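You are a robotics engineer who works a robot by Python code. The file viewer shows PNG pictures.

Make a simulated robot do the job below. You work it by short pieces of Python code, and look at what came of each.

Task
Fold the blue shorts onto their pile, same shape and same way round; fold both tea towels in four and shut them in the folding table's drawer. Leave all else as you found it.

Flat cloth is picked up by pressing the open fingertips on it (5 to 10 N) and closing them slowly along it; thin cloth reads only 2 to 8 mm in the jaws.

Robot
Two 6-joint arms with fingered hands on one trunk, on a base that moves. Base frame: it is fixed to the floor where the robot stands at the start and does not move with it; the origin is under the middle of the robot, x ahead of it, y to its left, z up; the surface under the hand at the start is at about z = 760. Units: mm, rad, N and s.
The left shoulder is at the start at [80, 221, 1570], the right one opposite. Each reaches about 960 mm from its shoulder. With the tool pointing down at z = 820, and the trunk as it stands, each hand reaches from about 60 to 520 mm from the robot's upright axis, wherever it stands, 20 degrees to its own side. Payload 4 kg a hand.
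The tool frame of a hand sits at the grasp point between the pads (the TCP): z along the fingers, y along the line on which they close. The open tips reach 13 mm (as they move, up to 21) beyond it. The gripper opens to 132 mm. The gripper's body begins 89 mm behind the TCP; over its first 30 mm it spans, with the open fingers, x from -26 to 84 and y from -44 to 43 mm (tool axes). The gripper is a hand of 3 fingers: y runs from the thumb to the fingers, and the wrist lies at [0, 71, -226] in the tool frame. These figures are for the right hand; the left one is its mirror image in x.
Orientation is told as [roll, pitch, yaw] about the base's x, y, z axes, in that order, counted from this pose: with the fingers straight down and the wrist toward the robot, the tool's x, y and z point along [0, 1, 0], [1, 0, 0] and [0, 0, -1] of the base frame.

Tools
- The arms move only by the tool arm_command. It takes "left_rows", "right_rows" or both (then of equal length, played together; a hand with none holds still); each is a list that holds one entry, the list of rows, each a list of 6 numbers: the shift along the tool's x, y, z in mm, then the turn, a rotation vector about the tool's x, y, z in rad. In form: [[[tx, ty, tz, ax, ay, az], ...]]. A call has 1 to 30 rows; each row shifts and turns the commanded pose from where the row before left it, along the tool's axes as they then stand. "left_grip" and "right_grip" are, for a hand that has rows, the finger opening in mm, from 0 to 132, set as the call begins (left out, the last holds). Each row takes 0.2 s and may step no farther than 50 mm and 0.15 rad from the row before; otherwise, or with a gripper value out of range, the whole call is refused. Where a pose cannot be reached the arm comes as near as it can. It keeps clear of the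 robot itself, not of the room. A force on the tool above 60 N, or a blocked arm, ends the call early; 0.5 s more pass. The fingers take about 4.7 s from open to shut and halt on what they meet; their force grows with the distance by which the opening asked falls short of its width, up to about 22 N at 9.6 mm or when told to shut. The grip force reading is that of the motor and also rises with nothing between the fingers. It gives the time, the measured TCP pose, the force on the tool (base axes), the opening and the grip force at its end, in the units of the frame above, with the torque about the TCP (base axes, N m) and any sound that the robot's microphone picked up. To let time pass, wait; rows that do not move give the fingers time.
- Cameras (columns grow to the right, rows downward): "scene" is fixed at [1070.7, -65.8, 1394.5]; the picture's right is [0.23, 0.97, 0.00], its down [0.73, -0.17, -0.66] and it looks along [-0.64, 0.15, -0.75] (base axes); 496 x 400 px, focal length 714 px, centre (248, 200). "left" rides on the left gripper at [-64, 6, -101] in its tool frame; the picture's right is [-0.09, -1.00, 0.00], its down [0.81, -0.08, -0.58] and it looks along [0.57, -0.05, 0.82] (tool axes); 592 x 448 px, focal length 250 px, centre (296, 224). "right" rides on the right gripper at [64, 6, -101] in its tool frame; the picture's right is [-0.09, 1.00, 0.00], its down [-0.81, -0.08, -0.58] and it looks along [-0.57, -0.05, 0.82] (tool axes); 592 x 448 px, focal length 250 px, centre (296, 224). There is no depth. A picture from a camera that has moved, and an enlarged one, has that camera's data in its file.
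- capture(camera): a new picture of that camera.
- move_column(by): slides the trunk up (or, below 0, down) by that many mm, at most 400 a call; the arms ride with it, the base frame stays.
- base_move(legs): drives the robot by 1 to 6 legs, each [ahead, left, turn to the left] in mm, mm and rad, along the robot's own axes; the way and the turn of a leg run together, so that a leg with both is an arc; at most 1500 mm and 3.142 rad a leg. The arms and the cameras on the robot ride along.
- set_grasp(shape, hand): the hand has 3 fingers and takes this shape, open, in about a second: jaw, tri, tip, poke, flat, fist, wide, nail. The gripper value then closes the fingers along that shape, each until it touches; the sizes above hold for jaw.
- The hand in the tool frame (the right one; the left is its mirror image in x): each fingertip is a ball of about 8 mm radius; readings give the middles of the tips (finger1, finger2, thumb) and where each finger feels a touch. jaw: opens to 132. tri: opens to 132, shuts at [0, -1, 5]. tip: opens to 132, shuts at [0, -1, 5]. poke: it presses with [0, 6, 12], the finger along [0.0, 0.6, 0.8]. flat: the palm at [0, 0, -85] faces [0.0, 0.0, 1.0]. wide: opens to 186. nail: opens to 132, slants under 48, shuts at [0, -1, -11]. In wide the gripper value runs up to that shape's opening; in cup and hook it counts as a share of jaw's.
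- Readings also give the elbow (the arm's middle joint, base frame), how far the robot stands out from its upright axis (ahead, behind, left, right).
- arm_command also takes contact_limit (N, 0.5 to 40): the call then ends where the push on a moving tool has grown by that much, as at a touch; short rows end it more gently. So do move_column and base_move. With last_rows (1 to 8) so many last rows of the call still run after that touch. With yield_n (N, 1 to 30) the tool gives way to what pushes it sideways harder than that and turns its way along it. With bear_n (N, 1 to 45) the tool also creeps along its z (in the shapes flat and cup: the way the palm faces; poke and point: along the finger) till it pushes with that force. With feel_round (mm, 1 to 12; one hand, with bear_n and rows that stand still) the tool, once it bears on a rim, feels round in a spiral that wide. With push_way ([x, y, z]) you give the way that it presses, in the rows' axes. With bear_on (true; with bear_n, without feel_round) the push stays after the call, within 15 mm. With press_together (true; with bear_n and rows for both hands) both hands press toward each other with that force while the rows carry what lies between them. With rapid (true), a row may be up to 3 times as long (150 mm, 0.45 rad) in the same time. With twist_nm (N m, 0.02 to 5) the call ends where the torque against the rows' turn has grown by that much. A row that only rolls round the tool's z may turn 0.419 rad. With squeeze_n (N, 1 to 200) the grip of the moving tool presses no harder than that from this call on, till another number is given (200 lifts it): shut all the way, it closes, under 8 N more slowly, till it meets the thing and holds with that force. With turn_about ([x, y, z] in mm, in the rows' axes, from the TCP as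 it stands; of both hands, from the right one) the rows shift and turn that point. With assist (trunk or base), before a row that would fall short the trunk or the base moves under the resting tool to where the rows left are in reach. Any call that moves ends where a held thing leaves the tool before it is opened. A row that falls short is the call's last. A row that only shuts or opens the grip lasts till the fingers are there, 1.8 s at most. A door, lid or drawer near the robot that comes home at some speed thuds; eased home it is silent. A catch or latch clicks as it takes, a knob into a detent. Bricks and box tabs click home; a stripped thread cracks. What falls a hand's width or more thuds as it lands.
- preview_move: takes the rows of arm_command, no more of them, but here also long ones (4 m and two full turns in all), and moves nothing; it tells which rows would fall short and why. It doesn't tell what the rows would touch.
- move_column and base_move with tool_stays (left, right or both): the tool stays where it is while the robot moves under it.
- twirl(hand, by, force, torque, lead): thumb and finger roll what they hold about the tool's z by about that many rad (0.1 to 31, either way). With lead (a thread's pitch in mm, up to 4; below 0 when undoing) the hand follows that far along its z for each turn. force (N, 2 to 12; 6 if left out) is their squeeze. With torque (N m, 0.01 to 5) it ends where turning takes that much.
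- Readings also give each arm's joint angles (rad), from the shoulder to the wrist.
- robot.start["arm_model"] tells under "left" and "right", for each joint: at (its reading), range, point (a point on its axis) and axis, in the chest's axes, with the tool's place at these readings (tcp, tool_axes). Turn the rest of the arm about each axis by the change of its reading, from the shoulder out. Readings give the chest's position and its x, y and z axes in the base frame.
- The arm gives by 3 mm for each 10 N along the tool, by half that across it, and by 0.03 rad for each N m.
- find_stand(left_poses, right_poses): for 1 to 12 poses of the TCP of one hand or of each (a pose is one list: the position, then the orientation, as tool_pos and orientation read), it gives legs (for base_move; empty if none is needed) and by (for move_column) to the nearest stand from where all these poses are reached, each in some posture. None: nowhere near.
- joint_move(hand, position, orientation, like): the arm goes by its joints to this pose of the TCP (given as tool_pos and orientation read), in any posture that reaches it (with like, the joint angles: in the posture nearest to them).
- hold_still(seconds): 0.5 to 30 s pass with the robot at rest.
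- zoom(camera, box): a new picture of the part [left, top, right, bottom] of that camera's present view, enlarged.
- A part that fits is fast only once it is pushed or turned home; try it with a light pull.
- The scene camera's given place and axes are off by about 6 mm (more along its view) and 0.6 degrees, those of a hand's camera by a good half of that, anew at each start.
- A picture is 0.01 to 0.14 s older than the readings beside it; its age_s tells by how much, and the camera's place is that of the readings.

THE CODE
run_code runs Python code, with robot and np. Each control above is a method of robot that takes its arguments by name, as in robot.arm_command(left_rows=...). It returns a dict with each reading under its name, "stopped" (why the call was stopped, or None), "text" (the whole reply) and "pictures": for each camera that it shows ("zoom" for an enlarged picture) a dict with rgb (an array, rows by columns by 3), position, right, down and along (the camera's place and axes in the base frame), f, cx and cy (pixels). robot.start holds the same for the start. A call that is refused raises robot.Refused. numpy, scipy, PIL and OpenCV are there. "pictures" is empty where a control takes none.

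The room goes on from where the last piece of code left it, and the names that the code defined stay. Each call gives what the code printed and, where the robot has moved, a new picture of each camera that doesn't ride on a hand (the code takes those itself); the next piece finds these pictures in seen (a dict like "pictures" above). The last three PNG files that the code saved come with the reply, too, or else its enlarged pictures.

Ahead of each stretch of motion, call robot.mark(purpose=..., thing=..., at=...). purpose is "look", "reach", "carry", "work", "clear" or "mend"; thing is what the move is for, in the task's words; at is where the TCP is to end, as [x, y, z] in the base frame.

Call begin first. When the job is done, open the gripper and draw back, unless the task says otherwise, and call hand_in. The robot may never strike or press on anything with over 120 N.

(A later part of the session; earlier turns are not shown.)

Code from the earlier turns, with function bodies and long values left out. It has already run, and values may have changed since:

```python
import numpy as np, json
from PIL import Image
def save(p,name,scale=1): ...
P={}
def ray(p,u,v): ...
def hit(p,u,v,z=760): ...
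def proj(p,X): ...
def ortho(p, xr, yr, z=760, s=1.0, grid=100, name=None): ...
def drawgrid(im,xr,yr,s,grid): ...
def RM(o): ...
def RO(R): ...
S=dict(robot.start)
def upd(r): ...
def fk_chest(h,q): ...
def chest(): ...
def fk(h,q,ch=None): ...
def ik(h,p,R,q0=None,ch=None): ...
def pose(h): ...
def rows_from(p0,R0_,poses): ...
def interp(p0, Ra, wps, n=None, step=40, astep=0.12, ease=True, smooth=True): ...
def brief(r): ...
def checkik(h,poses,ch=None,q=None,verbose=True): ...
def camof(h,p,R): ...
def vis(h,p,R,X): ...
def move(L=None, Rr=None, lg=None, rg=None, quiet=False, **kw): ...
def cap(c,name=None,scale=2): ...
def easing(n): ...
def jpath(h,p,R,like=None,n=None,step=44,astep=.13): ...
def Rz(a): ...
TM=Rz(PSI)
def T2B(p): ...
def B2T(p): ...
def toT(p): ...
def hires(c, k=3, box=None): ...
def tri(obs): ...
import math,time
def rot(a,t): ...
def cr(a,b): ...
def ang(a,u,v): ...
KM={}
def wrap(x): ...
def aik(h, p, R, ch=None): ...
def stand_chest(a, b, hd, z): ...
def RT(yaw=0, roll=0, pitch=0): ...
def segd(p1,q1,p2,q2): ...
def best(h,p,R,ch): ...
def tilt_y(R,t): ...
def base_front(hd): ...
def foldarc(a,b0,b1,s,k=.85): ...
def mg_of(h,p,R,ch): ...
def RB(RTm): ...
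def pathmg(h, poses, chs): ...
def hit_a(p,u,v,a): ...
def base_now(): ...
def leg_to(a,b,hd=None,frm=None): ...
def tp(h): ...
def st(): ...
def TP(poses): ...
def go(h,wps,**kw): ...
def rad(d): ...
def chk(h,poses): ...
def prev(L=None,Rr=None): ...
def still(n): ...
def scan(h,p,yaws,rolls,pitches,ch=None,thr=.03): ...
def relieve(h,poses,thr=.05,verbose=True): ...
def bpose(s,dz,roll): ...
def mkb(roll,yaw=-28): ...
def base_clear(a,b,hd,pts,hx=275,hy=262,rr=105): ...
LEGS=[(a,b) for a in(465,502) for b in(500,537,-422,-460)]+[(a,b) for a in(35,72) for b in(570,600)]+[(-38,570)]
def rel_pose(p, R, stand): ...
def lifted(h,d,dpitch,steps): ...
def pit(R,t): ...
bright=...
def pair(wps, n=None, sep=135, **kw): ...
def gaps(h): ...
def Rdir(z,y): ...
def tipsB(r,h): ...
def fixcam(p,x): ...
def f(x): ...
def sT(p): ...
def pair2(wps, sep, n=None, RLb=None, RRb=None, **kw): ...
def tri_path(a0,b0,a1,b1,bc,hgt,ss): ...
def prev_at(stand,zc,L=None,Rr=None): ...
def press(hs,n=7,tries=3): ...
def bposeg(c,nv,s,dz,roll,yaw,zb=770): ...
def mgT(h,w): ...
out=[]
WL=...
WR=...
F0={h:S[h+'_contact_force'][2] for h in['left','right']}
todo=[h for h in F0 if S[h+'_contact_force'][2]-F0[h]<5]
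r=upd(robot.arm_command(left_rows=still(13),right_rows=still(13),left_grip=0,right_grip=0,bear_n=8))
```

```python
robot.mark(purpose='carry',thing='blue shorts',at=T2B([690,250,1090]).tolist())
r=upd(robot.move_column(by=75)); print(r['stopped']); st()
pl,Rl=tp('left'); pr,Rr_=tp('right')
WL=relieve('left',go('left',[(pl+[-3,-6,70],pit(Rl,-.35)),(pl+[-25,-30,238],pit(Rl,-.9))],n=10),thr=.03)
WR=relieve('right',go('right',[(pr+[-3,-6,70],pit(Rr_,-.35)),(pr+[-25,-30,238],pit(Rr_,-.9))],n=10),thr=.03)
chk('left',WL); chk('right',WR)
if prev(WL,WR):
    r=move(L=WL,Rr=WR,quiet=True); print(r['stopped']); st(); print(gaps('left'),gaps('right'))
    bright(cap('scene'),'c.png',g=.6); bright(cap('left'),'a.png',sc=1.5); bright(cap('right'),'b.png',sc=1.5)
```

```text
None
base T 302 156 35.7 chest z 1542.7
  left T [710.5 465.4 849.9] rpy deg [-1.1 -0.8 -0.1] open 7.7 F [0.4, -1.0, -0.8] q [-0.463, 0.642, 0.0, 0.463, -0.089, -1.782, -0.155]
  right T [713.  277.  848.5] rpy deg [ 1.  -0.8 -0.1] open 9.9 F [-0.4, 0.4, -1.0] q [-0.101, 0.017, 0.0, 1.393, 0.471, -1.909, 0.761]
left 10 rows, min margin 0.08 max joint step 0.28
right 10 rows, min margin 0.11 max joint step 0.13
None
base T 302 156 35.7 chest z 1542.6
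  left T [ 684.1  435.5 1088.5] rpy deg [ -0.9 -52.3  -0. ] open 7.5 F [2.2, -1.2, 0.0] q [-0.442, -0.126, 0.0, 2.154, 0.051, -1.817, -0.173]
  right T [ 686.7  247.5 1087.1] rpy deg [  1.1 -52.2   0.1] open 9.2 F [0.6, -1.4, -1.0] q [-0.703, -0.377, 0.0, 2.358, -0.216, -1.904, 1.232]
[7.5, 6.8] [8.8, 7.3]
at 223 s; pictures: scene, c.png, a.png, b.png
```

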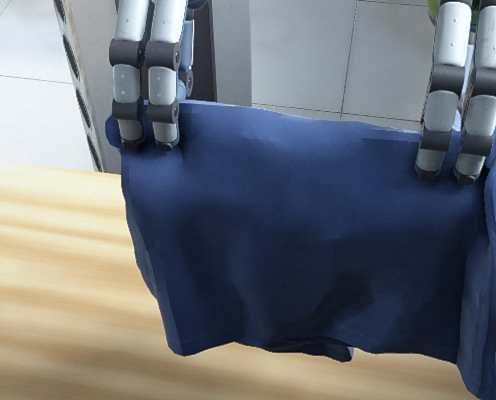

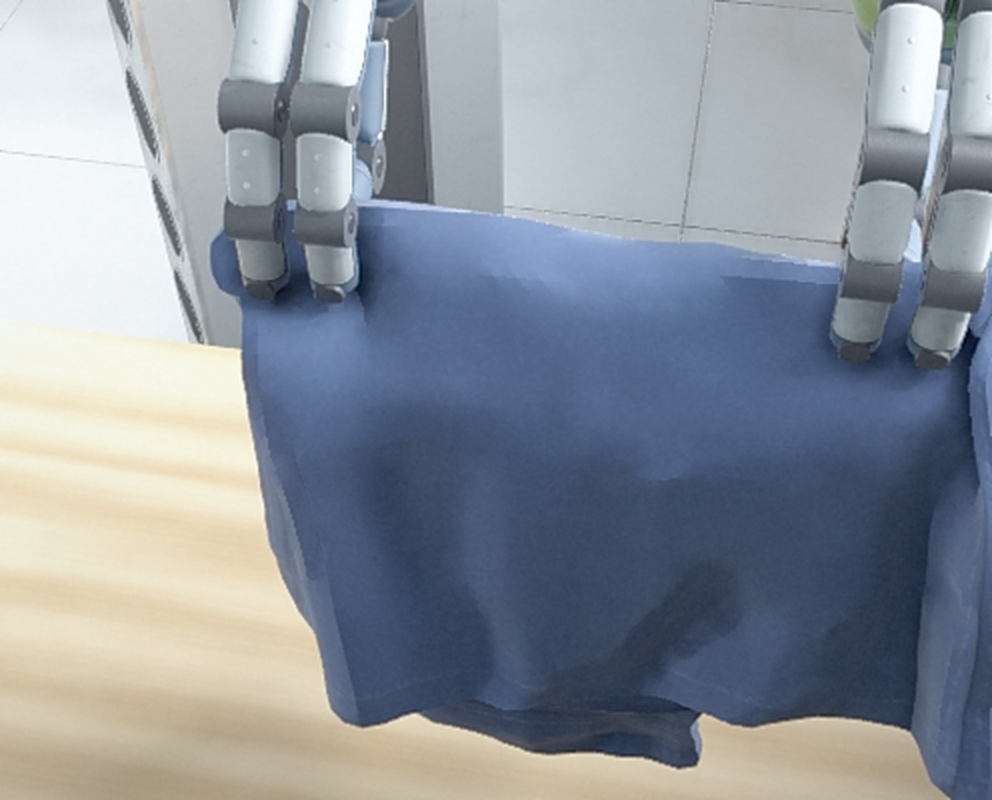

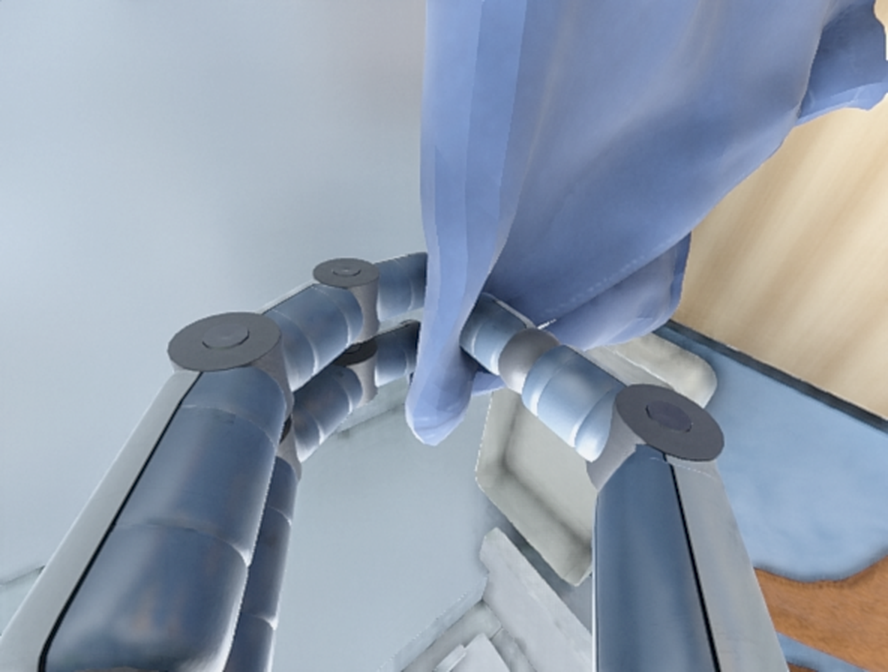

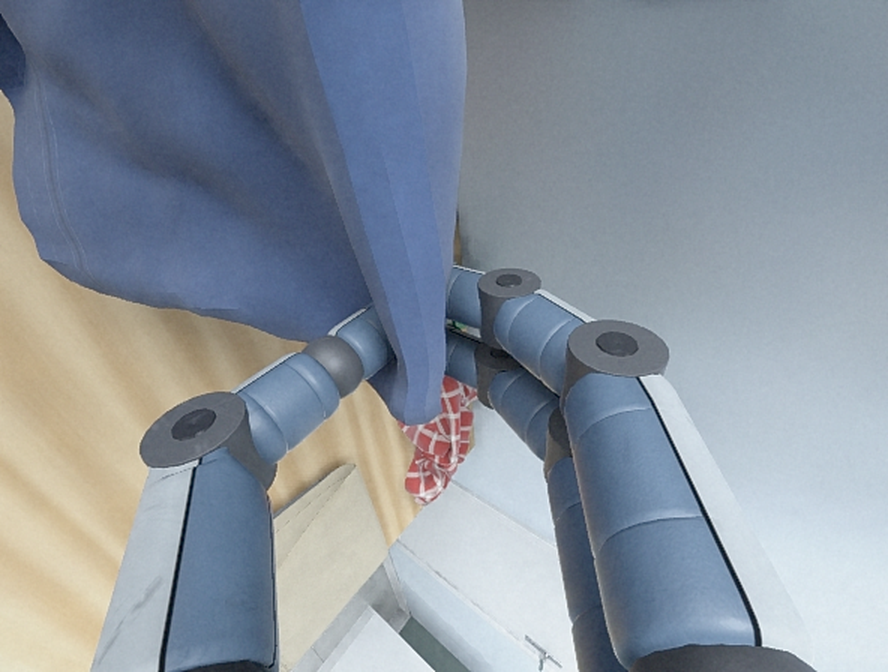

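```python
import inspect
st()
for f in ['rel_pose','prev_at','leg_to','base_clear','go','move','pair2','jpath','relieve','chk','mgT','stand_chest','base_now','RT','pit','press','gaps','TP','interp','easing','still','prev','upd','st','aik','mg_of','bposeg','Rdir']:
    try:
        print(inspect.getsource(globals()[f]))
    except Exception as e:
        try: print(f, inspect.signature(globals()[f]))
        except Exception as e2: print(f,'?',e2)
print(LEGS)
```

```text
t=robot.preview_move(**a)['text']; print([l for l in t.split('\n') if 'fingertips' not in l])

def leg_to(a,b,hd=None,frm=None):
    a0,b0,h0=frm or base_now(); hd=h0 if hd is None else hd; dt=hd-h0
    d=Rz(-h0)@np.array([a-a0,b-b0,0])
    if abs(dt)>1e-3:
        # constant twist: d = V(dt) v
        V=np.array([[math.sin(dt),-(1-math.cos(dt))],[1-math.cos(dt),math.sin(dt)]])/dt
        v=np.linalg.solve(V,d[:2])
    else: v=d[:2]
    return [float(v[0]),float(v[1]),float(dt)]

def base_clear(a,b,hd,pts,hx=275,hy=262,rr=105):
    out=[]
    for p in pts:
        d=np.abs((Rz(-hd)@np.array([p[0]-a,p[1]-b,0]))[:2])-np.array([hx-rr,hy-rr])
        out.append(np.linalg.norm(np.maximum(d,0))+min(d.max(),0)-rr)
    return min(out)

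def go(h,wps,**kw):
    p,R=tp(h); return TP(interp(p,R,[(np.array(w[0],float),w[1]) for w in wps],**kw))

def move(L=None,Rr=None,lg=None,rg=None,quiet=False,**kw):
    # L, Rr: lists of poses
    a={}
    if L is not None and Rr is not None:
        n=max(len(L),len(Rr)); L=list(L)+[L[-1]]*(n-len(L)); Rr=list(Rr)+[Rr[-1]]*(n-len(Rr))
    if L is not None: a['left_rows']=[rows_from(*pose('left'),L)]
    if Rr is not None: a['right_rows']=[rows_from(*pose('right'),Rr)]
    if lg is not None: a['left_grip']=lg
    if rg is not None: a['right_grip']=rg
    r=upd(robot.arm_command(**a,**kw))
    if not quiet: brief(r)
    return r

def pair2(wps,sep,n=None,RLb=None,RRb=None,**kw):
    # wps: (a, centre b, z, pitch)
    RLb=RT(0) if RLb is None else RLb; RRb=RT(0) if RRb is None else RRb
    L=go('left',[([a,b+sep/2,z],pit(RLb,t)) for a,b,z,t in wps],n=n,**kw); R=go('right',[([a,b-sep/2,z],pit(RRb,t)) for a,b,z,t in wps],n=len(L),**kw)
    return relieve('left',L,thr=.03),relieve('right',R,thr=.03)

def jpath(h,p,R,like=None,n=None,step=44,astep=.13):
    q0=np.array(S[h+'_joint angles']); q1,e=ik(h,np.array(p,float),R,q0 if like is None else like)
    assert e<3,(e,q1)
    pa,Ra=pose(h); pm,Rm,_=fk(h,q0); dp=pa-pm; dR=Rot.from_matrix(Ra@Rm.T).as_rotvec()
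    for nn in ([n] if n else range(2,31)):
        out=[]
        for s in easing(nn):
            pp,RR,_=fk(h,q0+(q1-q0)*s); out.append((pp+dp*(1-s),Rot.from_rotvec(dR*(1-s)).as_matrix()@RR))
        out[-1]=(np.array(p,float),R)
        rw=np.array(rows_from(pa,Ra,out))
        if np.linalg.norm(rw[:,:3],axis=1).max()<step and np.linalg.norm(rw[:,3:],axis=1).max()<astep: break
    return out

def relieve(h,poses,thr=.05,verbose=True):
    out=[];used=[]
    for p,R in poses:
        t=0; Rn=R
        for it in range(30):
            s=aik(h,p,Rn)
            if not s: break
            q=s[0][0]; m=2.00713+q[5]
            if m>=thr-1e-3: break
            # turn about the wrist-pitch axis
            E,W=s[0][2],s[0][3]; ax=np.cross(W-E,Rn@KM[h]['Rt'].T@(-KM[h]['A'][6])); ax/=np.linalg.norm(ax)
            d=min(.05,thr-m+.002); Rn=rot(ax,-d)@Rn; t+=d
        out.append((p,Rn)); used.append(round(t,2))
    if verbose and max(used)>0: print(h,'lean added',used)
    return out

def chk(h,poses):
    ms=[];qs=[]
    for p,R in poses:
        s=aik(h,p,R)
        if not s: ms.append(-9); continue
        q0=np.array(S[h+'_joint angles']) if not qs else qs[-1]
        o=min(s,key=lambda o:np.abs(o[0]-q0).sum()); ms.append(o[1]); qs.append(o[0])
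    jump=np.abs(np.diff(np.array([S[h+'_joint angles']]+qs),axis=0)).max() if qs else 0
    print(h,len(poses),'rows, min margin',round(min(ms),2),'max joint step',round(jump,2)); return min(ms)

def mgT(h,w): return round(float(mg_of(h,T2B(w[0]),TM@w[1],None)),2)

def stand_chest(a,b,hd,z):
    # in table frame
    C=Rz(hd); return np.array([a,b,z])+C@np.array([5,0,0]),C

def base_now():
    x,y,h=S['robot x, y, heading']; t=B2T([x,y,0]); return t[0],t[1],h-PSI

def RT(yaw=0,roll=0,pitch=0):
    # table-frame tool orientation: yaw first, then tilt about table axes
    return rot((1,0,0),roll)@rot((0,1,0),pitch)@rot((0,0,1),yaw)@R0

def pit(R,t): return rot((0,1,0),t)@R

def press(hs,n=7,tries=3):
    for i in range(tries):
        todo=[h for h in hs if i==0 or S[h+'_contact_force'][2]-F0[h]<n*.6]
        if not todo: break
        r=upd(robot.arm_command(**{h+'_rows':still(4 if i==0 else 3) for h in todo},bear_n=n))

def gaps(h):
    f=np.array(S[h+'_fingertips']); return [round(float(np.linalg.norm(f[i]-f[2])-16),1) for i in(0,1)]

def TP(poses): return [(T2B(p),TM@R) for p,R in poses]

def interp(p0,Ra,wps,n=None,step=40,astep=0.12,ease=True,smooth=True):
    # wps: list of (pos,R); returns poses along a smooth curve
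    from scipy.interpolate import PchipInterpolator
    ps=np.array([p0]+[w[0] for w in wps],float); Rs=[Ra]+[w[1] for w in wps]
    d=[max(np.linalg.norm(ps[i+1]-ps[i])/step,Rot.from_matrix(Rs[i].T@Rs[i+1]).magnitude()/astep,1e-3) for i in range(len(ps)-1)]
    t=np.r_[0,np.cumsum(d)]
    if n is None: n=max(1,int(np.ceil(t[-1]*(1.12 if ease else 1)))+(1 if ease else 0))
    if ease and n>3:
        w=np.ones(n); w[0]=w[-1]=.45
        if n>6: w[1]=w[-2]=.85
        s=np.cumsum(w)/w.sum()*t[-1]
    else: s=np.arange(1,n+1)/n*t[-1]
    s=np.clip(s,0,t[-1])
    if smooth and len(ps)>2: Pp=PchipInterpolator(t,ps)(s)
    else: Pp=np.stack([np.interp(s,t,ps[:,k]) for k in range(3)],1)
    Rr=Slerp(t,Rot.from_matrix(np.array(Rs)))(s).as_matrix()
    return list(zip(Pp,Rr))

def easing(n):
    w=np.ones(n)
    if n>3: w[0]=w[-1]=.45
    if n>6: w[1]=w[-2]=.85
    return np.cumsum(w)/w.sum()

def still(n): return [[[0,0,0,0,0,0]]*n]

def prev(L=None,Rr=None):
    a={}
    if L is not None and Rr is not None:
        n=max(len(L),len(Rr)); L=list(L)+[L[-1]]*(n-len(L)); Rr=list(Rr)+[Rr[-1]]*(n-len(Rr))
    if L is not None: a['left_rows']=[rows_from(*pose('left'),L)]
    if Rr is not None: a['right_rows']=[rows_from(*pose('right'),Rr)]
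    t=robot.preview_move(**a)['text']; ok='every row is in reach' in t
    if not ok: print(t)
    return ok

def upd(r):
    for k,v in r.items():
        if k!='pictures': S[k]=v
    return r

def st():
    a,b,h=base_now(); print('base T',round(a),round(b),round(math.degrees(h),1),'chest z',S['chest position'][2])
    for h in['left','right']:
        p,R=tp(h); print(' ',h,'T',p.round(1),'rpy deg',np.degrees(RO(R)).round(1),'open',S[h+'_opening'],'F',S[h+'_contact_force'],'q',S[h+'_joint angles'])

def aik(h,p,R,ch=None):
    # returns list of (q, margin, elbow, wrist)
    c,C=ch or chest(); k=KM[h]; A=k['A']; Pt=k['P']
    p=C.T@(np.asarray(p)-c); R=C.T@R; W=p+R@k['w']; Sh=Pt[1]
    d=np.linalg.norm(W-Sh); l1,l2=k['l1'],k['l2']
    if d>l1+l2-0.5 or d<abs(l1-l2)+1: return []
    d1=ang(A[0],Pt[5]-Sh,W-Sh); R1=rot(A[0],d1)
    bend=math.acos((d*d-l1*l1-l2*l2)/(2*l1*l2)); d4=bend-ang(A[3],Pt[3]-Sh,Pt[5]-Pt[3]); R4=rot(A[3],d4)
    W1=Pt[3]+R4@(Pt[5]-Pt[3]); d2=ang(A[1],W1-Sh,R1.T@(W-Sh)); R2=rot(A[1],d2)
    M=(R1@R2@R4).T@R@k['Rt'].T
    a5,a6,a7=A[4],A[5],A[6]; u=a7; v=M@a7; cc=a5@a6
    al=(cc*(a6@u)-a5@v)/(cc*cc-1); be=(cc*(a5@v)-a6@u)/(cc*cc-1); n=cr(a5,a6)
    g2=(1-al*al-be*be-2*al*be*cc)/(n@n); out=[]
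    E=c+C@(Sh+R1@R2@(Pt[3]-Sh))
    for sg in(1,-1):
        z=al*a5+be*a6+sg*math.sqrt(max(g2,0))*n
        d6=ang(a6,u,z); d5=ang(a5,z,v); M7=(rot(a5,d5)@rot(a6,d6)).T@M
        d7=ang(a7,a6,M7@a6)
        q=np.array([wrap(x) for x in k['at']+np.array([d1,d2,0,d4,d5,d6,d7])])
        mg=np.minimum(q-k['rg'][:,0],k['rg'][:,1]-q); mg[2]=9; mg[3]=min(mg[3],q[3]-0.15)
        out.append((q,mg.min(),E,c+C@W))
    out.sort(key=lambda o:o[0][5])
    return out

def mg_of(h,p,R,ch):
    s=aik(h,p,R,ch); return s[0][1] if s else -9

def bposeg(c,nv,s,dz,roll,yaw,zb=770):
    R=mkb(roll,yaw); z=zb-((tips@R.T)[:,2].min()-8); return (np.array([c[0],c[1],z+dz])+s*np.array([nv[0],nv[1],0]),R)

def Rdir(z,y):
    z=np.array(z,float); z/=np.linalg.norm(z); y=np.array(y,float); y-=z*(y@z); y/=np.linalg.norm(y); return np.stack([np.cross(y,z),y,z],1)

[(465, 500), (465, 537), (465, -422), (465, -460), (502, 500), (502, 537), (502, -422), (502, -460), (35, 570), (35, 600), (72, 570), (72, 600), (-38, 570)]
at 223 s; pictures: none, as the robot has not moved
```

```python
st()
print(P.keys())
ortho(toT(P['r1h']) if 'T' not in P['r1h'] else P['r1h'],(430,1150),(-500,150),790,1.4,50,'o1.png')
```

```text
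base T 302 156 35.7 chest z 1542.6
  left T [ 684.1  435.5 1088.5] rpy deg [ -0.9 -52.3  -0. ] open 7.5 F [2.2, -1.2, 0.0] q [-0.442, -0.126, 0.0, 2.154, 0.051, -1.817, -0.173]
  right T [ 686.7  247.5 1087.1] rpy deg [  1.1 -52.2   0.1] open 9.2 F [0.6, -1.4, -1.0] q [-0.703, -0.377, 0.0, 2.358, -0.216, -1.904, 1.232]
dict_keys(['scene', 'left', 'right', 'r1', 'r1h', 'l2', 'r2', 'l3', 'r3', 'l4', 'r4', 'l5', 'r5', 'l6', 'r6', 'l7', 'r7', 'l8', 'r8', 'l9', 'r9', 'l10', 'r10', 'l11', 'r11', 's12', 'r12', 's13', 'r13', 's14', 'l14', 'l15', 'r15', 'r16', 'r17', 'r18', 'l19', 'r19', 'l20', 'r20', 'l21', 'r21', 'l22', 'r22', 'l23', 'r23', 'r23h', 'r24'])
at 223 s; pictures: o1.png
```

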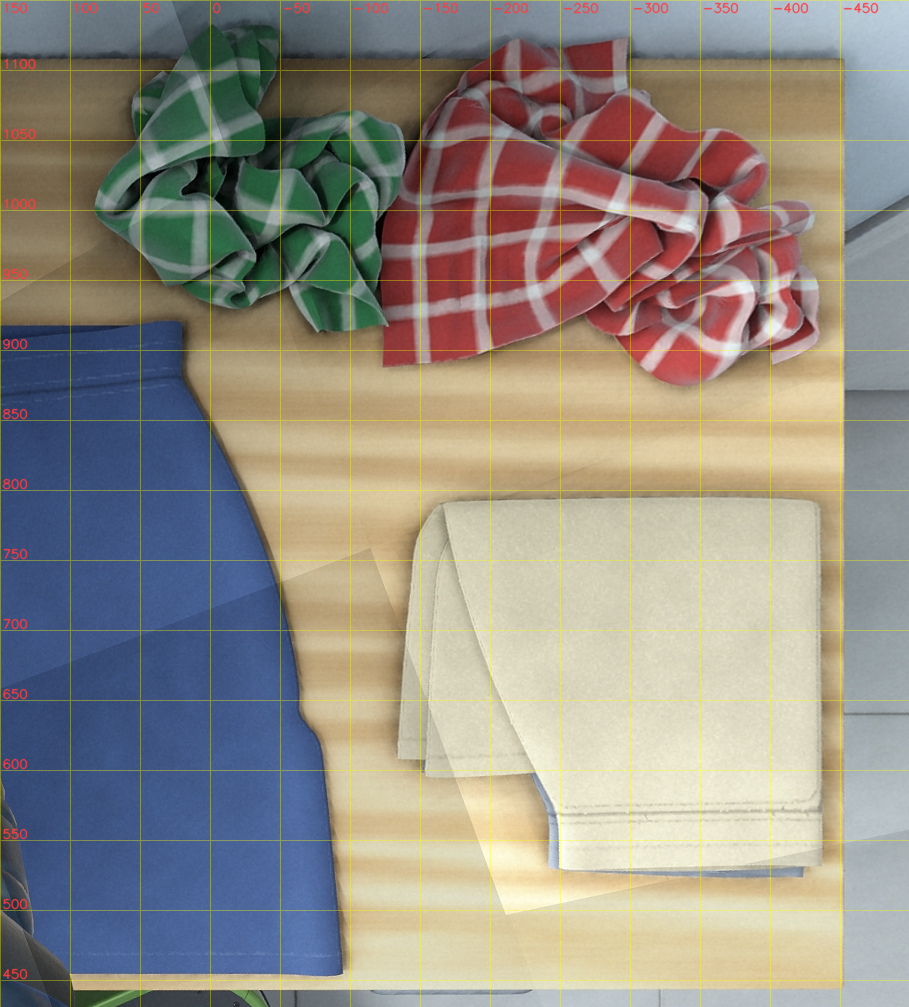

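```python
def arc(leg,frm=None,n=20):
    a0,b0,h0=frm or base_now(); out=[]
    for s in np.linspace(0,1,n+1):
        dt=leg[2]*s; v=np.array(leg[:2])*s
        if abs(dt)>1e-4:
            V=np.array([[math.sin(dt),-(1-math.cos(dt))],[1-math.cos(dt),math.sin(dt)]])/dt; d=V@v
        else: d=v
        d=Rz(h0)[:2,:2]@d; out.append((a0+d[0],b0+d[1],h0+dt))
    return out
stand=(335,-80,rad(-12))
lg=leg_to(*stand); print(lg)
A=arc(lg); print([round(base_clear(a,b,h,LEGS)) for a,b,h in A])
a0,b0,h0=base_now()
for a,b,h in A[::4]:
    print(round(a),round(b),round(math.degrees(h)),[ (Rz(h-h0)@(tp(x)[0]-[a0,b0,0])+[a,b,0]).round() for x in('left','right')])
ch=stand_chest(*stand,1542.6)
def mgS(h,p,R,ch): return round(float(mg_of(h,np.array(p,float),R,ch)),2)
for a,z,t in [(525,1090,-1.0),(525,1045,-.9),(560,1020,-.85),(620,965,-.7),(690,900,-.45),(740,850,-.25),(778,820,0),(820,815,0)]:
    print(a,z,t,mgS('left',[a,-225,z],pit(RT(0),t),ch),mgS('right',[a,-413,z],pit(RT(0),t),ch))
```

```text
[-16.908221601083863, -245.15360310221445, -0.8323185307179586]
[60, 59, 62, 67, 76, 87, 100, 114, 130, 147, 165, 183, 189, 173, 157, 140, 121, 102, 84, 66, 48]
302 156 36 [array([ 684.,  436., 1089.]), array([ 687.,  248., 1087.])]
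324 113 26 [array([ 747.,  325., 1088.]), array([ 719.,  139., 1087.])]
339 66 17 [array([ 791.,  205., 1089.]), array([ 732.,   26., 1087.])]
346 17 7 [array([ 815.,   79., 1089.]), array([ 727.,  -87., 1087.])]
345 -32 -2 [array([ 817.,  -48., 1089.]), array([ 703., -198., 1087.])]
335 -80 -12 [array([ 798., -175., 1088.]), array([ 661., -303., 1087.])]
525 1090 -1.0 -0.04 0.03
525 1045 -0.9 0.08 0.13
560 1020 -0.85 0.16 0.2
620 965 -0.7 0.28 0.37
690 900 -0.45 0.31 0.19
740 850 -0.25 0.33 0.14
778 820 0 0.19 0.17
820 815 0 -9.0 -9.0
at 223 s; pictures: none, as the robot has not moved
```

```python
robot.mark(purpose='carry',thing='blue shorts',at=[float(x) for x in T2B([661,-303,1087])])
r=upd(robot.base_move(legs=[lg])); print(r['stopped']); st()
P['l25']=cap('left'); P['r25']=cap('right')
bright(P['l25'],'a.png',.8,1.6); bright(P['r25'],'b.png',.8,1.6)
```

```text
None
base T 335 -72 -11.6 chest z 1542.6
  left T [ 798.5 -167.7 1088.6] rpy deg [ -0.9 -52.3 -47.2] open 7.5 F [0.6, -2.3, 0.5] q [-0.443, -0.126, 0.0, 2.154, 0.051, -1.817, -0.171]
  right T [ 662.  -297.1 1087. ] rpy deg [  1.2 -52.2 -47.2] open 9.2 F [-0.1, -1.8, -1.3] q [-0.702, -0.379, 0.0, 2.358, -0.216, -1.904, 1.229]
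at 227 s; pictures: scene, a.png, b.png
```

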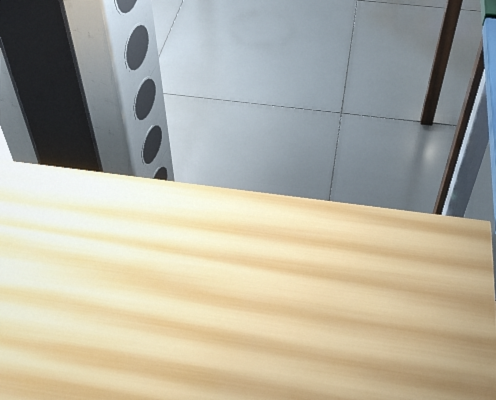

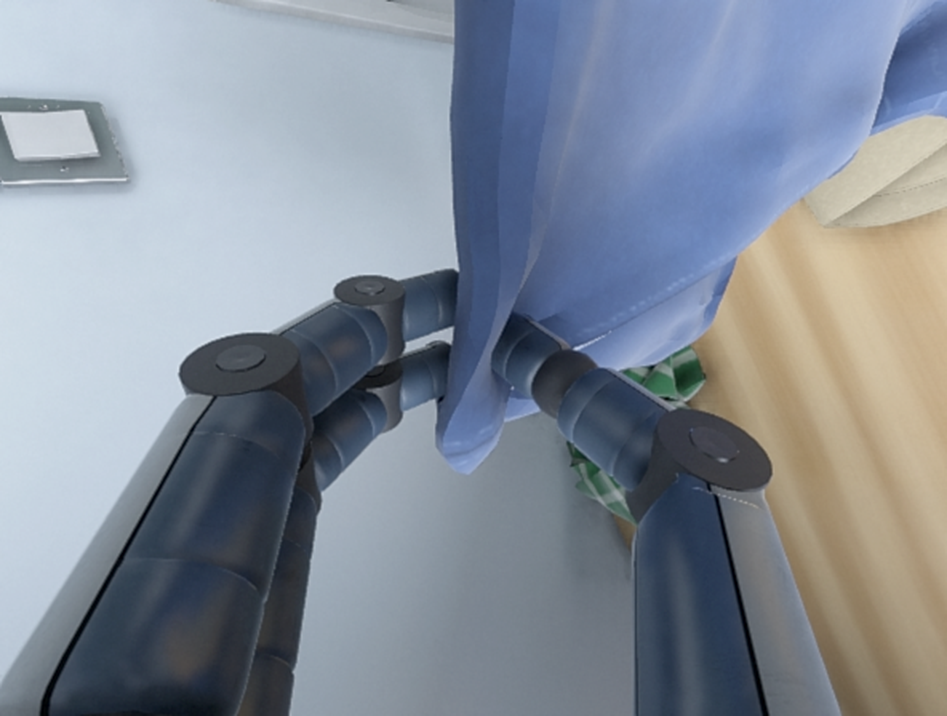

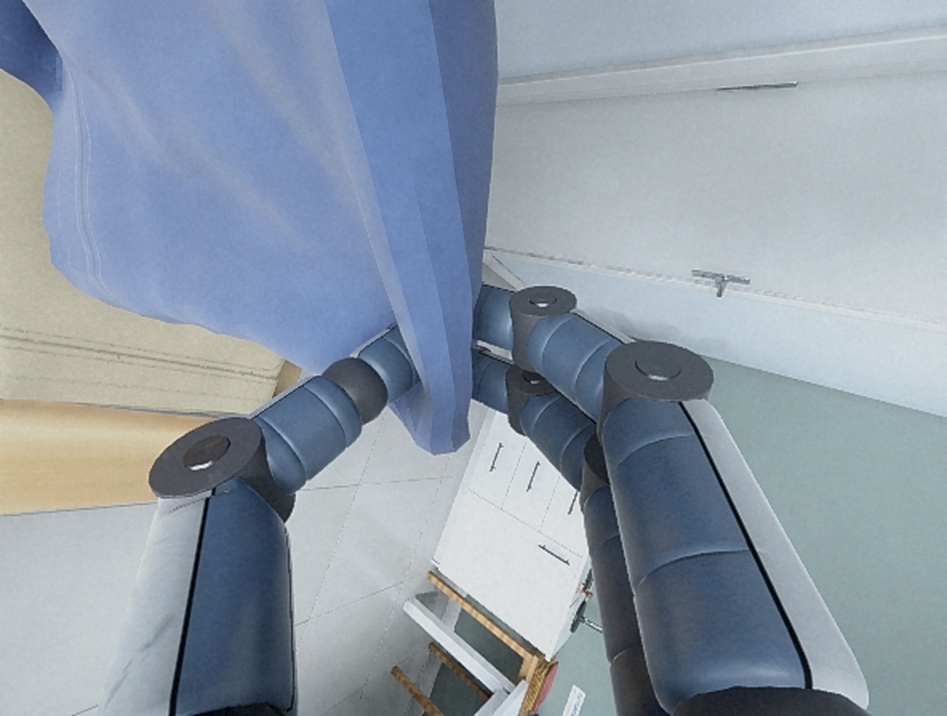

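```python
P['r25h']=hires('right',3); P['l25h']=hires('left',3)
ims=[ortho(toT(P[k]),(480,830),(-500,-100),790,1.6,50) for k in ['r25h','l25h','r23h','r1h']]
Image.fromarray(np.vstack([np.hstack(ims[:2]),np.hstack(ims[2:])])).save('o1.png')
```

```text
at 230 s; pictures: o1.png
```

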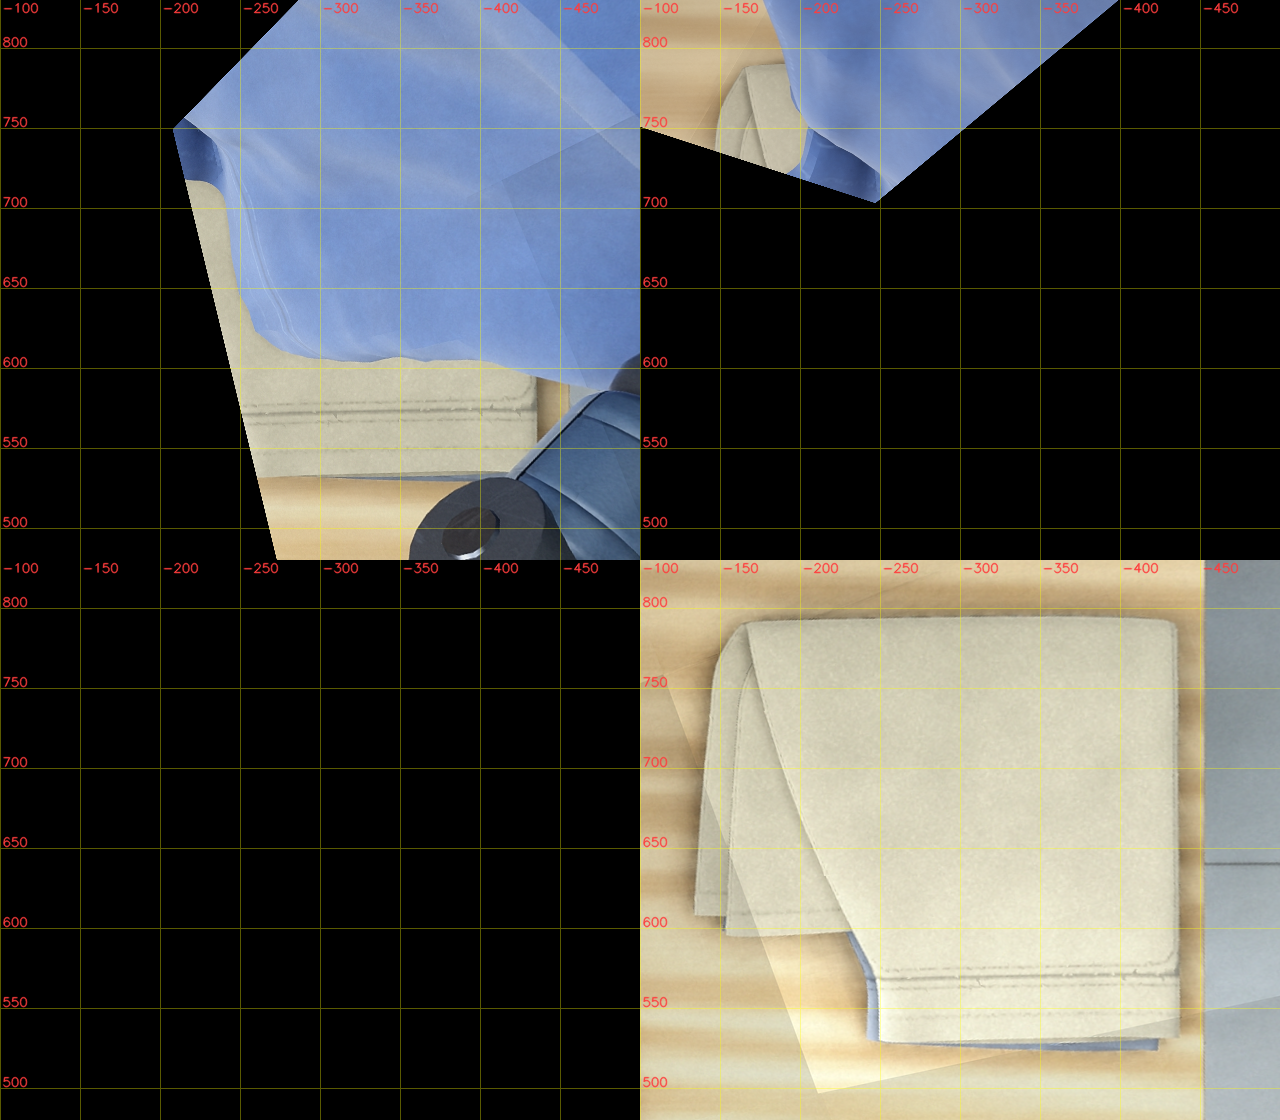

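```python
def rigid(wps,n):
    # wps: (centre a, centre b, z, pair yaw, pitch, sep); hands with yaw = pair yaw
    from scipy.interpolate import PchipInterpolator
    pl,Rl=tp('left'); pr,Rr_=tp('right'); c=(pl+pr)/2; d=pl-pr
    yaw=math.atan2(-d[0],d[1]); 
    zt=Rz(-yaw)@Rl[:,2]; pt=-math.atan2(zt[0],-zt[2])
    W=np.array([[c[0],c[1],c[2],yaw,pt,np.linalg.norm(d[:2])]]+[list(w) for w in wps],float)
    dd=[max(np.linalg.norm(W[i+1,:3]-W[i,:3])+abs(W[i+1,3]-W[i,3])*W[i,5]/2,abs(W[i+1,4]-W[i,4])*330,abs(W[i+1,3]-W[i,3])*330,abs(W[i+1,5]-W[i,5])/2,1e-3) for i in range(len(W)-1)]
    t=np.r_[0,np.cumsum(dd)]; X=PchipInterpolator(t,W)(np.clip(easing(n)*t[-1],0,t[-1]))
    L=[];R=[]
    for a,b,z,y,p,s in X:
        e=Rz(y)@np.array([0,s/2,0]); Q=Rz(y)@pit(RT(0),p)
        L.append((np.array([a,b,z])+e,Q)); R.append((np.array([a,b,z])-e,Q))
    return TP(L),TP(R)
L,R=rigid([(600,-290,1080,rad(-18),-1.0,188),(528,-312,1066,0,-1.02,188)],12)
chk('left',L);chk('right',R); print(prev(L,R))
```

```text
left 12 rows, min margin 0.04 max joint step 0.19
right 12 rows, min margin 0.03 max joint step 0.48
right hand would fall short: row 8, 9, 10, 11, 12 (row 8: the arm would meet the robot's body; short by 6.0 mm and 0.035 rad; another posture of the arm reaches the last pose; with assist the robot looks for a place from which the rows are in reach)
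left fingertips at the last pose, as now bent (base frame): [[396.0, -427.0, 1070.0], [405.0, -405.0, 1070.0], [390.0, -412.0, 1054.0]]
right fingertips at the last pose, as now bent (base frame): [[327.0, -576.0, 1066.0], [317.0, -598.0, 1064.0], [310.0, -582.0, 1049.0]]
False
at 230 s; pictures: scene
```

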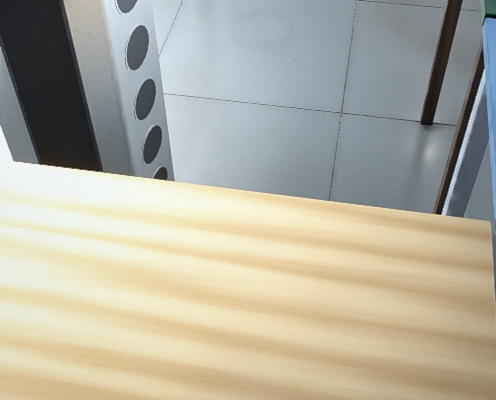

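```python
def pv(L=None,R=None):
    a={}
    if L is not None: a['left_rows']=[rows_from(*pose('left'),L)]
    if R is not None: a['right_rows']=[rows_from(*pose('right'),R)]
    t=robot.preview_move(**a)['text']
    return 'ok' if 'every row is in reach' in t else ' | '.join(l[:150] for l in t.split('\n') if 'fingertips' not in l and l.strip())
for dz in(0,44):
  for (z,p) in[(1066,-1.02),(1066,-.9),(1050,-.9),(1050,-.8),(1040,-.8)]:
    L,R=rigid([(600,-290,1080-dz,rad(-18),-.95,188),(528,-312,z-dz,0,p,188)],12)
    s=aik('right',*R[-1])[0]
    print(dz,z,p,round(mg_of('left',*L[-1],None),2),round(s[1],2),s[0].round(2),B2T(s[2]).round(),B2T(s[3]).round(),pv(L,R))
```

```text
0 1066 -1.02 0.04 0.11 [ 1.29 -0.81  0.    2.46  0.32 -1.62 -1.47] [ 346.  -63. 1257.] [ 373. -406. 1244.] right hand would fall short: row 8, 9, 10, 11, 12 (row 8: the arm would meet the robot's body; short by 5.0 mm and 0.017 rad; another posture of the a
0 1066 -0.9 0.02 0.06 [ 1.07 -0.8   0.    2.5   0.19 -1.64 -1.25] [ 294.  -77. 1253.] [ 395. -406. 1262.] right hand would fall short: row 8, 9, 10, 11, 12 (row 8: the arm would meet the robot's body; short by 5.0 mm and 0.017 rad; no clear posture reaches
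0 1050 -0.9 0.07 0.11 [ 1.07 -0.8   0.    2.46  0.19 -1.6  -1.26] [ 294.  -77. 1253.] [ 395. -406. 1246.] right hand would fall short: row 8, 9, 10, 11, 12 (row 8: the arm would meet the robot's body; short by 7.0 mm and 0.035 rad; no clear posture reaches
0 1050 -0.8 0.05 0.08 [ 0.89 -0.77  0.    2.48  0.09 -1.67 -1.08] [ 258. -100. 1247.] [ 415. -406. 1258.] right hand would fall short: row 8, 9, 10, 11, 12 (row 8: the arm would meet the robot's body; short by 7.0 mm and 0.035 rad; no clear posture reaches
0 1040 -0.8 0.08 0.11 [ 0.89 -0.77  0.    2.45  0.09 -1.64 -1.09] [ 258. -100. 1247.] [ 415. -406. 1248.] right hand would fall short: row 8, 9, 10, 11, 12 (row 8: the arm would meet the robot's body; short by 8.0 mm and 0.035 rad; no clear posture reaches
44 1066 -1.02 0.16 0.24 [ 1.29 -0.8   0.    2.32  0.32 -1.5  -1.51] [ 346.  -67. 1254.] [ 373. -406. 1200.] right hand would fall short: row 8, 9, 10, 11, 12 (row 8: the arm would meet the robot's body; short by 3.0 mm and 0.017 rad; another posture of the a
44 1066 -0.9 0.15 0.19 [ 1.07 -0.79  0.    2.37  0.19 -1.52 -1.28] [ 294.  -79. 1252.] [ 395. -406. 1218.] right hand would fall short: row 8, 9, 10, 11, 12 (row 8: the arm would meet the robot's body; short by 3.0 mm and 0.017 rad; no clear posture reaches
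44 1050 -0.9 0.19 0.24 [ 1.07 -0.78  0.    2.32  0.19 -1.48 -1.28] [ 295.  -80. 1250.] [ 395. -406. 1202.] right hand would fall short: row 8, 9, 10, 11, 12 (row 8: the arm would meet the robot's body; short by 5.0 mm and 0.017 rad; no clear posture reaches
44 1050 -0.8 0.18 0.21 [ 0.89 -0.77  0.    2.35  0.09 -1.54 -1.1 ] [ 259. -101. 1246.] [ 415. -406. 1214.] right hand would fall short: row 8, 9, 10, 11, 12 (row 8: the arm would meet the robot's body; short by 5.0 mm and 0.017 rad; no clear posture reaches
44 1040 -0.8 0.21 0.24 [ 0.89 -0.76  0.    2.32  0.09 -1.51 -1.1 ] [ 259. -102. 1245.] [ 415. -406. 1204.] right hand would fall short: row 8, 9, 10, 11, 12 (row 8: the arm would meet the robot's body; short by 7.0 mm and 0.035 rad; no clear posture reaches
at 230 s; pictures: scene
```

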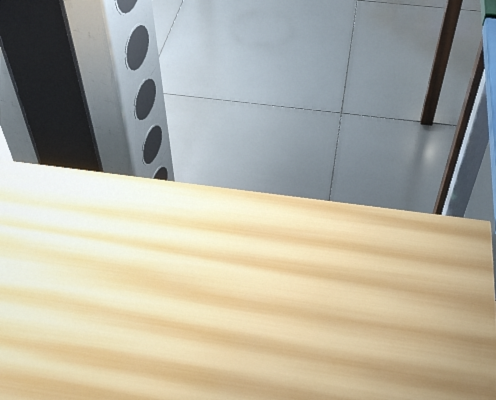

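```python
for dz in(0,44):
  for (a,z,p) in[(528,1050,-.7),(528,1050,-.6),(528,1050,-.5),(545,1050,-.7),(545,1050,-.6),(560,1050,-.7)]:
    L,R=rigid([(610,-290,1070-dz,rad(-18),-.8,188),(a,-312,z-dz,0,p,188)],12)
    s=aik('right',*R[-1])[0]; sl=aik('left',*L[-1])[0]
    print(dz,a,z,p,round(sl[1],2),sl[0].round(2),round(s[1],2),s[0].round(2),B2T(s[2]).round(),pv(L,R)[:90])
print(KM['right']['rg'])
```

```text
0 528 1050 -0.7 0.03 [-1.42 -0.06  0.    2.05  0.   -1.98  1.62] 0.07 [ 0.73 -0.73  0.    2.5  -0.   -1.77 -0.94] [ 234. -129. 1237.] right hand would fall short: row 8, 9, 10, 11, 12 (row 8: the arm would meet the robot's b
0 528 1050 -0.6 0.0 [-1.35 -0.06  0.    2.06  0.11 -2.    1.6 ] 0.06 [ 0.6  -0.68  0.    2.5  -0.08 -1.89 -0.83] [ 223. -160. 1226.] right hand would fall short: row 8, 9, 10, 11, 12 (row 8: the arm would meet the robot's b
0 528 1050 -0.5 -0.02 [-1.29 -0.05  0.    2.07  0.22 -2.03  1.59] -0.02 [ 0.49 -0.61  0.    2.49 -0.14 -2.03 -0.75] [ 223. -189. 1214.] left hand would fall short: row 10 (row 10: joint 5 at its end (1 is at the shoulder); sho
0 545 1050 -0.7 0.03 [-1.37 -0.06  0.    2.05  0.   -1.98  1.57] 0.08 [ 0.63 -0.69  0.    2.48 -0.   -1.79 -0.83] [ 224. -153. 1229.] right hand would fall short: row 9, 10, 11, 12 (row 9: the arm would meet the robot's body
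0 545 1050 -0.6 -0.0 [-1.3  -0.06  0.    2.06  0.11 -2.01  1.55] 0.08 [ 0.52 -0.63  0.    2.48 -0.07 -1.92 -0.75] [ 222. -182. 1218.] right hand would fall short: row 9, 10, 11, 12 (row 9: the arm would meet the robot's body
0 560 1050 -0.7 0.03 [-1.33 -0.06  0.    2.05  0.   -1.98  1.53] 0.1 [ 0.55 -0.66  0.    2.47 -0.   -1.81 -0.76] [ 221. -172. 1222.] right hand would fall short: row 9, 10, 11, 12 (row 9: the arm would meet the robot's body
44 528 1050 -0.7 0.16 [-1.42 -0.09  0.    1.94  0.   -1.85  1.62] 0.19 [ 0.74 -0.73  0.    2.37 -0.   -1.64 -0.94] [ 234. -128. 1238.] right hand would fall short: row 9, 10, 11, 12 (row 9: the arm would meet the robot's body
44 528 1050 -0.6 0.13 [-1.35 -0.09  0.    1.96  0.11 -1.87  1.59] 0.19 [ 0.6  -0.69  0.    2.38 -0.07 -1.76 -0.82] [ 221. -158. 1228.] right hand would fall short: row 9, 10, 11, 12 (row 9: the arm would meet the robot's body
44 528 1050 -0.5 0.11 [-1.29 -0.08  0.    1.97  0.21 -1.9   1.56] 0.12 [ 0.49 -0.63  0.    2.37 -0.14 -1.89 -0.73] [ 219. -185. 1218.] right hand would fall short: row 9, 10, 11, 12 (row 9: the arm would meet the robot's body
44 545 1050 -0.7 0.16 [-1.37 -0.09  0.    1.94  0.   -1.85  1.57] 0.21 [ 0.63 -0.7   0.    2.36 -0.   -1.66 -0.84] [ 223. -151. 1231.] right hand would fall short: row 9, 10, 11, 12 (row 9: the arm would meet the robot's body
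44 545 1050 -0.6 0.13 [-1.3  -0.09  0.    1.96  0.11 -1.88  1.54] 0.2 [ 0.52 -0.65  0.    2.36 -0.07 -1.79 -0.74] [ 218. -178. 1220.] right hand would fall short: row 9, 10, 11, 12 (row 9: the arm would meet the robot's body
44 560 1050 -0.7 0.16 [-1.33 -0.09  0.    1.94  0.   -1.85  1.53] 0.22 [ 0.55 -0.66  0.    2.35 -0.   -1.68 -0.76] [ 219. -170. 1224.] right hand would fall short: row 9, 10, 11, 12 (row 9: the arm would meet the robot's body
[[-1.8675   1.8675 ]
 [-1.15192  2.16421]
 [ 0.       0.     ]
 [ 0.03491  2.56563]
 [-2.86234  2.86234]
 [-2.00713  2.00713]
 [-3.00197  3.00197]]
at 230 s; pictures: scene
```

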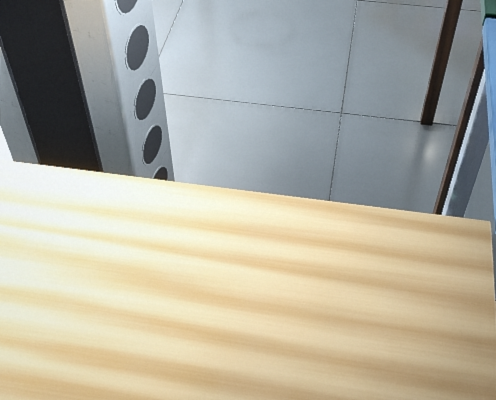

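```python
def relB(p,stand=None):
    a,b,h=stand or base_now(); return Rz(-h)@(np.array(p)-[a,b,0])
L,R=rigid([(600,-290,1080,rad(-18),-1.0,188),(528,-312,1066,0,-1.02,188)],12)
for i in range(5,10):
    s=aik('right',*R[i])[0]; print(i+1,s[0].round(2),relB(B2T(s[2])).round(),relB(B2T(s[3])).round())
lay=[(528,1062,-.9),(528,1040,-.9),(570,1010,-.8),(630,955,-.62),(690,900,-.45),(740,850,-.25),(778,820,-.1)]
res=[]
for a in range(255,360,10):
  for b in range(-200,-40,15):
    for hd in range(-45,-5,4):
      cl=base_clear(a,b,rad(hd),LEGS)
      if cl<30: continue
      for zc in (1542.6,):
        ch=stand_chest(a,b,rad(hd),zc); m=9; q1=-9
        for (x,z,t) in [lay[0],lay[3],lay[-1]]:
            for h,bb in(('left',-218),('right',-406)):
                s=aik(h,np.array([x,bb,z]),pit(RT(0),t),ch)
                if not s: m=-9; break
                m=min(m,s[0][1])
                if h=='right':
                    e=relB(s[0][2],(a,b,rad(hd)))
                    if e[0]<20: q1=max(q1,e[1])
        res.append((m,q1,a,b,hd,cl))
res=[r for r in res if r[1]<-205]; res.sort(reverse=True)
for r in res[:25]: print(np.round(r,2))
```

```text
6 [-0.26 -0.85  0.    2.53 -0.14 -1.43  0.49] [-170. -292. 1265.] [ 163. -202. 1266.]
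7 [ 0.   -0.91  0.    2.53 -0.05 -1.33  0.15] [-195. -225. 1281.] [ 149. -226. 1263.]
8 [ 0.37 -0.94  0.    2.53  0.09 -1.3  -0.31] [-183. -124. 1289.] [ 136. -249. 1260.]
9 [ 0.76 -0.92  0.    2.52  0.22 -1.37 -0.79] [-124.  -35. 1286.] [ 125. -271. 1256.]
10 [ 1.06 -0.88  0.    2.49  0.29 -1.48 -1.16] [ -54.    6. 1275.] [ 115. -293. 1251.]
at 230 s; pictures: none, as the robot has not moved
```

```python
def evalstand(a,b,hd,zc,path,rollR=0):
    ch=stand_chest(a,b,rad(hd),zc); m=9; q1=-999
    for (x,z,t,rl) in path:
        for h,bb in(('left',-218),('right',-406)):
            R_=RT(0,rl*rollR if h=='right' else 0,t)
            s=aik(h,np.array([x,bb,z]),R_,ch)
            if not s: return -9,0
            m=min(m,s[0][1])
            if h=='right':
                e=relB(s[0][2],(a,b,rad(hd)))
                if e[0]<20: q1=max(q1,e[1])
    return m,q1
path=[(528,1055,-.9,1),(630,955,-.62,.6),(690,900,-.5,.3),(778,820,-.2,0)]
a0,b0,h0=base_now()
for rl in(0,-.3,-.45,-.6):
    print('here',rl,[np.round(evalstand(a0,b0,math.degrees(h0),zc,path,rl),2) for zc in(1542.6,1585)])
res=[]
for a in range(215,360,15):
  for b in range(-260,-40,20):
    for hd in range(-45,5,5):
      cl=base_clear(a,b,rad(hd),LEGS)
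      if cl<30: continue
      m,e=evalstand(a,b,hd,1542.6,path)
      res.append((m,e,a,b,hd,cl))
res=[r for r in res if r[1]<-180]; res.sort(reverse=True)
for r in res[:15]: print(np.round(r,2))
```

```text
here 0 [array([ 0.05, -4.81]), array([-9,  0])]
here -0.3 [array([ 0.05, -4.19]), array([-9,  0])]
here -0.45 [array([ 5.0000e-02, -1.0617e+02]), array([-9,  0])]
here -0.6 [array([ 5.0000e-02, -2.3313e+02]), array([-9,  0])]
[ 4.0000e-02 -1.8017e+02  3.5000e+02 -1.0000e+02 -1.0000e+01  3.3370e+01]
at 230 s; pictures: none, as the robot has not moved
```

```python
def lean(poses,angs):
    return [(p,rot(R[:,1],t)@R) for (p,R),t in zip(poses,angs)]
for ln in(-.3,-.4,-.5):
    s=aik('right',T2B([528,-406,1062]),TM@rot(pit(RT(0),-.9)[:,1],ln)@pit(RT(0),-.9))[0]
    print(ln,round(s[1],2),s[0].round(2),relB(B2T(s[2])).round())
for a,z in[(778,820),(820,818),(835,825)]:
    print(a,[(t,mgT('left',([a,-218,z],pit(RT(0),t))),mgT('right',([a,-406,z],pit(RT(0),t)))) for t in(.1,0,-.1,-.2,-.3,-.4,-.5)])
L,R=rigid([(610,-290,1072,rad(-18),-.92,187),(528,-312,1058,0,-.92,186)],12)
R=lean(R,np.clip(np.linspace(-.15,1.1,12),0,1)*-.45)
chk('left',L);chk('right',R); print(pv(L,R)); print([relB(B2T(aik('right',*x)[0][2])).round()[1] for x in R])
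```

```text
-0.3 0.05 [ 0.48 -0.98  0.    2.51 -0.07 -1.25 -0.46] [-180.  -90. 1303.]
-0.4 0.07 [ 0.02 -0.99  0.    2.5  -0.27 -1.29  0.11] [-217. -218. 1306.]
-0.5 0.09 [-0.4  -0.96  0.    2.48 -0.4  -1.47  0.59] [-188. -336. 1297.]
778 [(0.1, -9.0, -9.0), (0, -9.0, 0.18), (-0.1, 0.41, 0.19), (-0.2, 0.43, 0.24), (-0.3, 0.48, 0.31), (-0.4, 0.54, 0.39), (-0.5, 0.6, 0.49)]
820 [(0.1, -9.0, -9.0), (0, -9.0, -9.0), (-0.1, -9.0, 0.33), (-0.2, 0.34, 0.33), (-0.3, 0.54, 0.37), (-0.4, 0.59, 0.44), (-0.5, 0.64, 0.52)]
835 [(0.1, -9.0, -9.0), (0, -9.0, -9.0), (-0.1, -9.0, 0.26), (-0.2, 0.26, 0.34), (-0.3, 0.5, 0.37), (-0.4, 0.58, 0.43), (-0.5, 0.63, 0.51)]
left 12 rows, min margin 0.05 max joint step 0.18
right 12 rows, min margin 0.07 max joint step 0.1
ok
[np.float64(-295.0), np.float64(-306.0), np.float64(-313.0), np.float64(-316.0), np.float64(-318.0), np.float64(-318.0), np.float64(-318.0), np.float64(-316.0), np.float64(-313.0), np.float64(-309.0), np.float64(-313.0), np.float64(-291.0)]
at 230 s; pictures: scene
```

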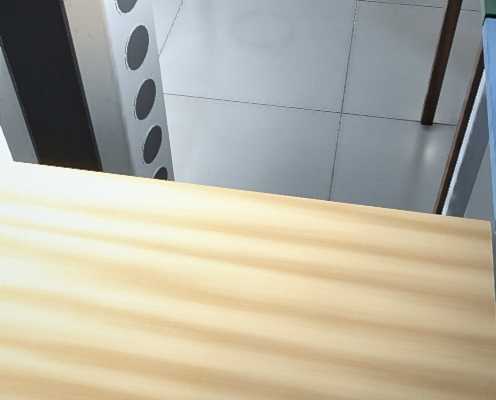

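```python
L,R=rigid([(610,-290,1075,rad(-18),-.92,187),(528,-312,1062,0,-.92,186)],12)
R=lean(R,np.clip(np.linspace(-.15,1.1,12),0,1)*-.43)
chk('left',L);chk('right',R)
if pv(L,R)=='ok':
    robot.mark(purpose='carry',thing='blue shorts',at=[float(x) for x in R[-1][0]])
    r=move(L=L,Rr=R,quiet=True); print(r['stopped']); st()
    P['l26']=cap('left'); P['r26']=cap('right')
    bright(P['l26'],'a.png',.8,1.6); bright(P['r26'],'b.png',.8,1.6)
```

```text
left 12 rows, min margin 0.04 max joint step 0.18
right 12 rows, min margin 0.06 max joint step 0.12
None
base T 335 -72 -11.6 chest z 1542.6
  left T [ 528.2 -218.4 1061.9] rpy deg [ -0.1 -52.7  -0. ] open 7.5 F [1.2, -1.2, 0.0] q [-1.555, -0.058, 0.0, 2.0, -0.237, -1.972, 1.669]
  right T [ 528.5 -404.2 1062.4] rpy deg [-24.8 -52.9   0.3] open 9.2 F [-1.3, -0.5, -1.4] q [-0.155, -1.009, 0.0, 2.491, -0.33, -1.302, 0.325]
at 233 s; pictures: scene, a.png, b.png
```

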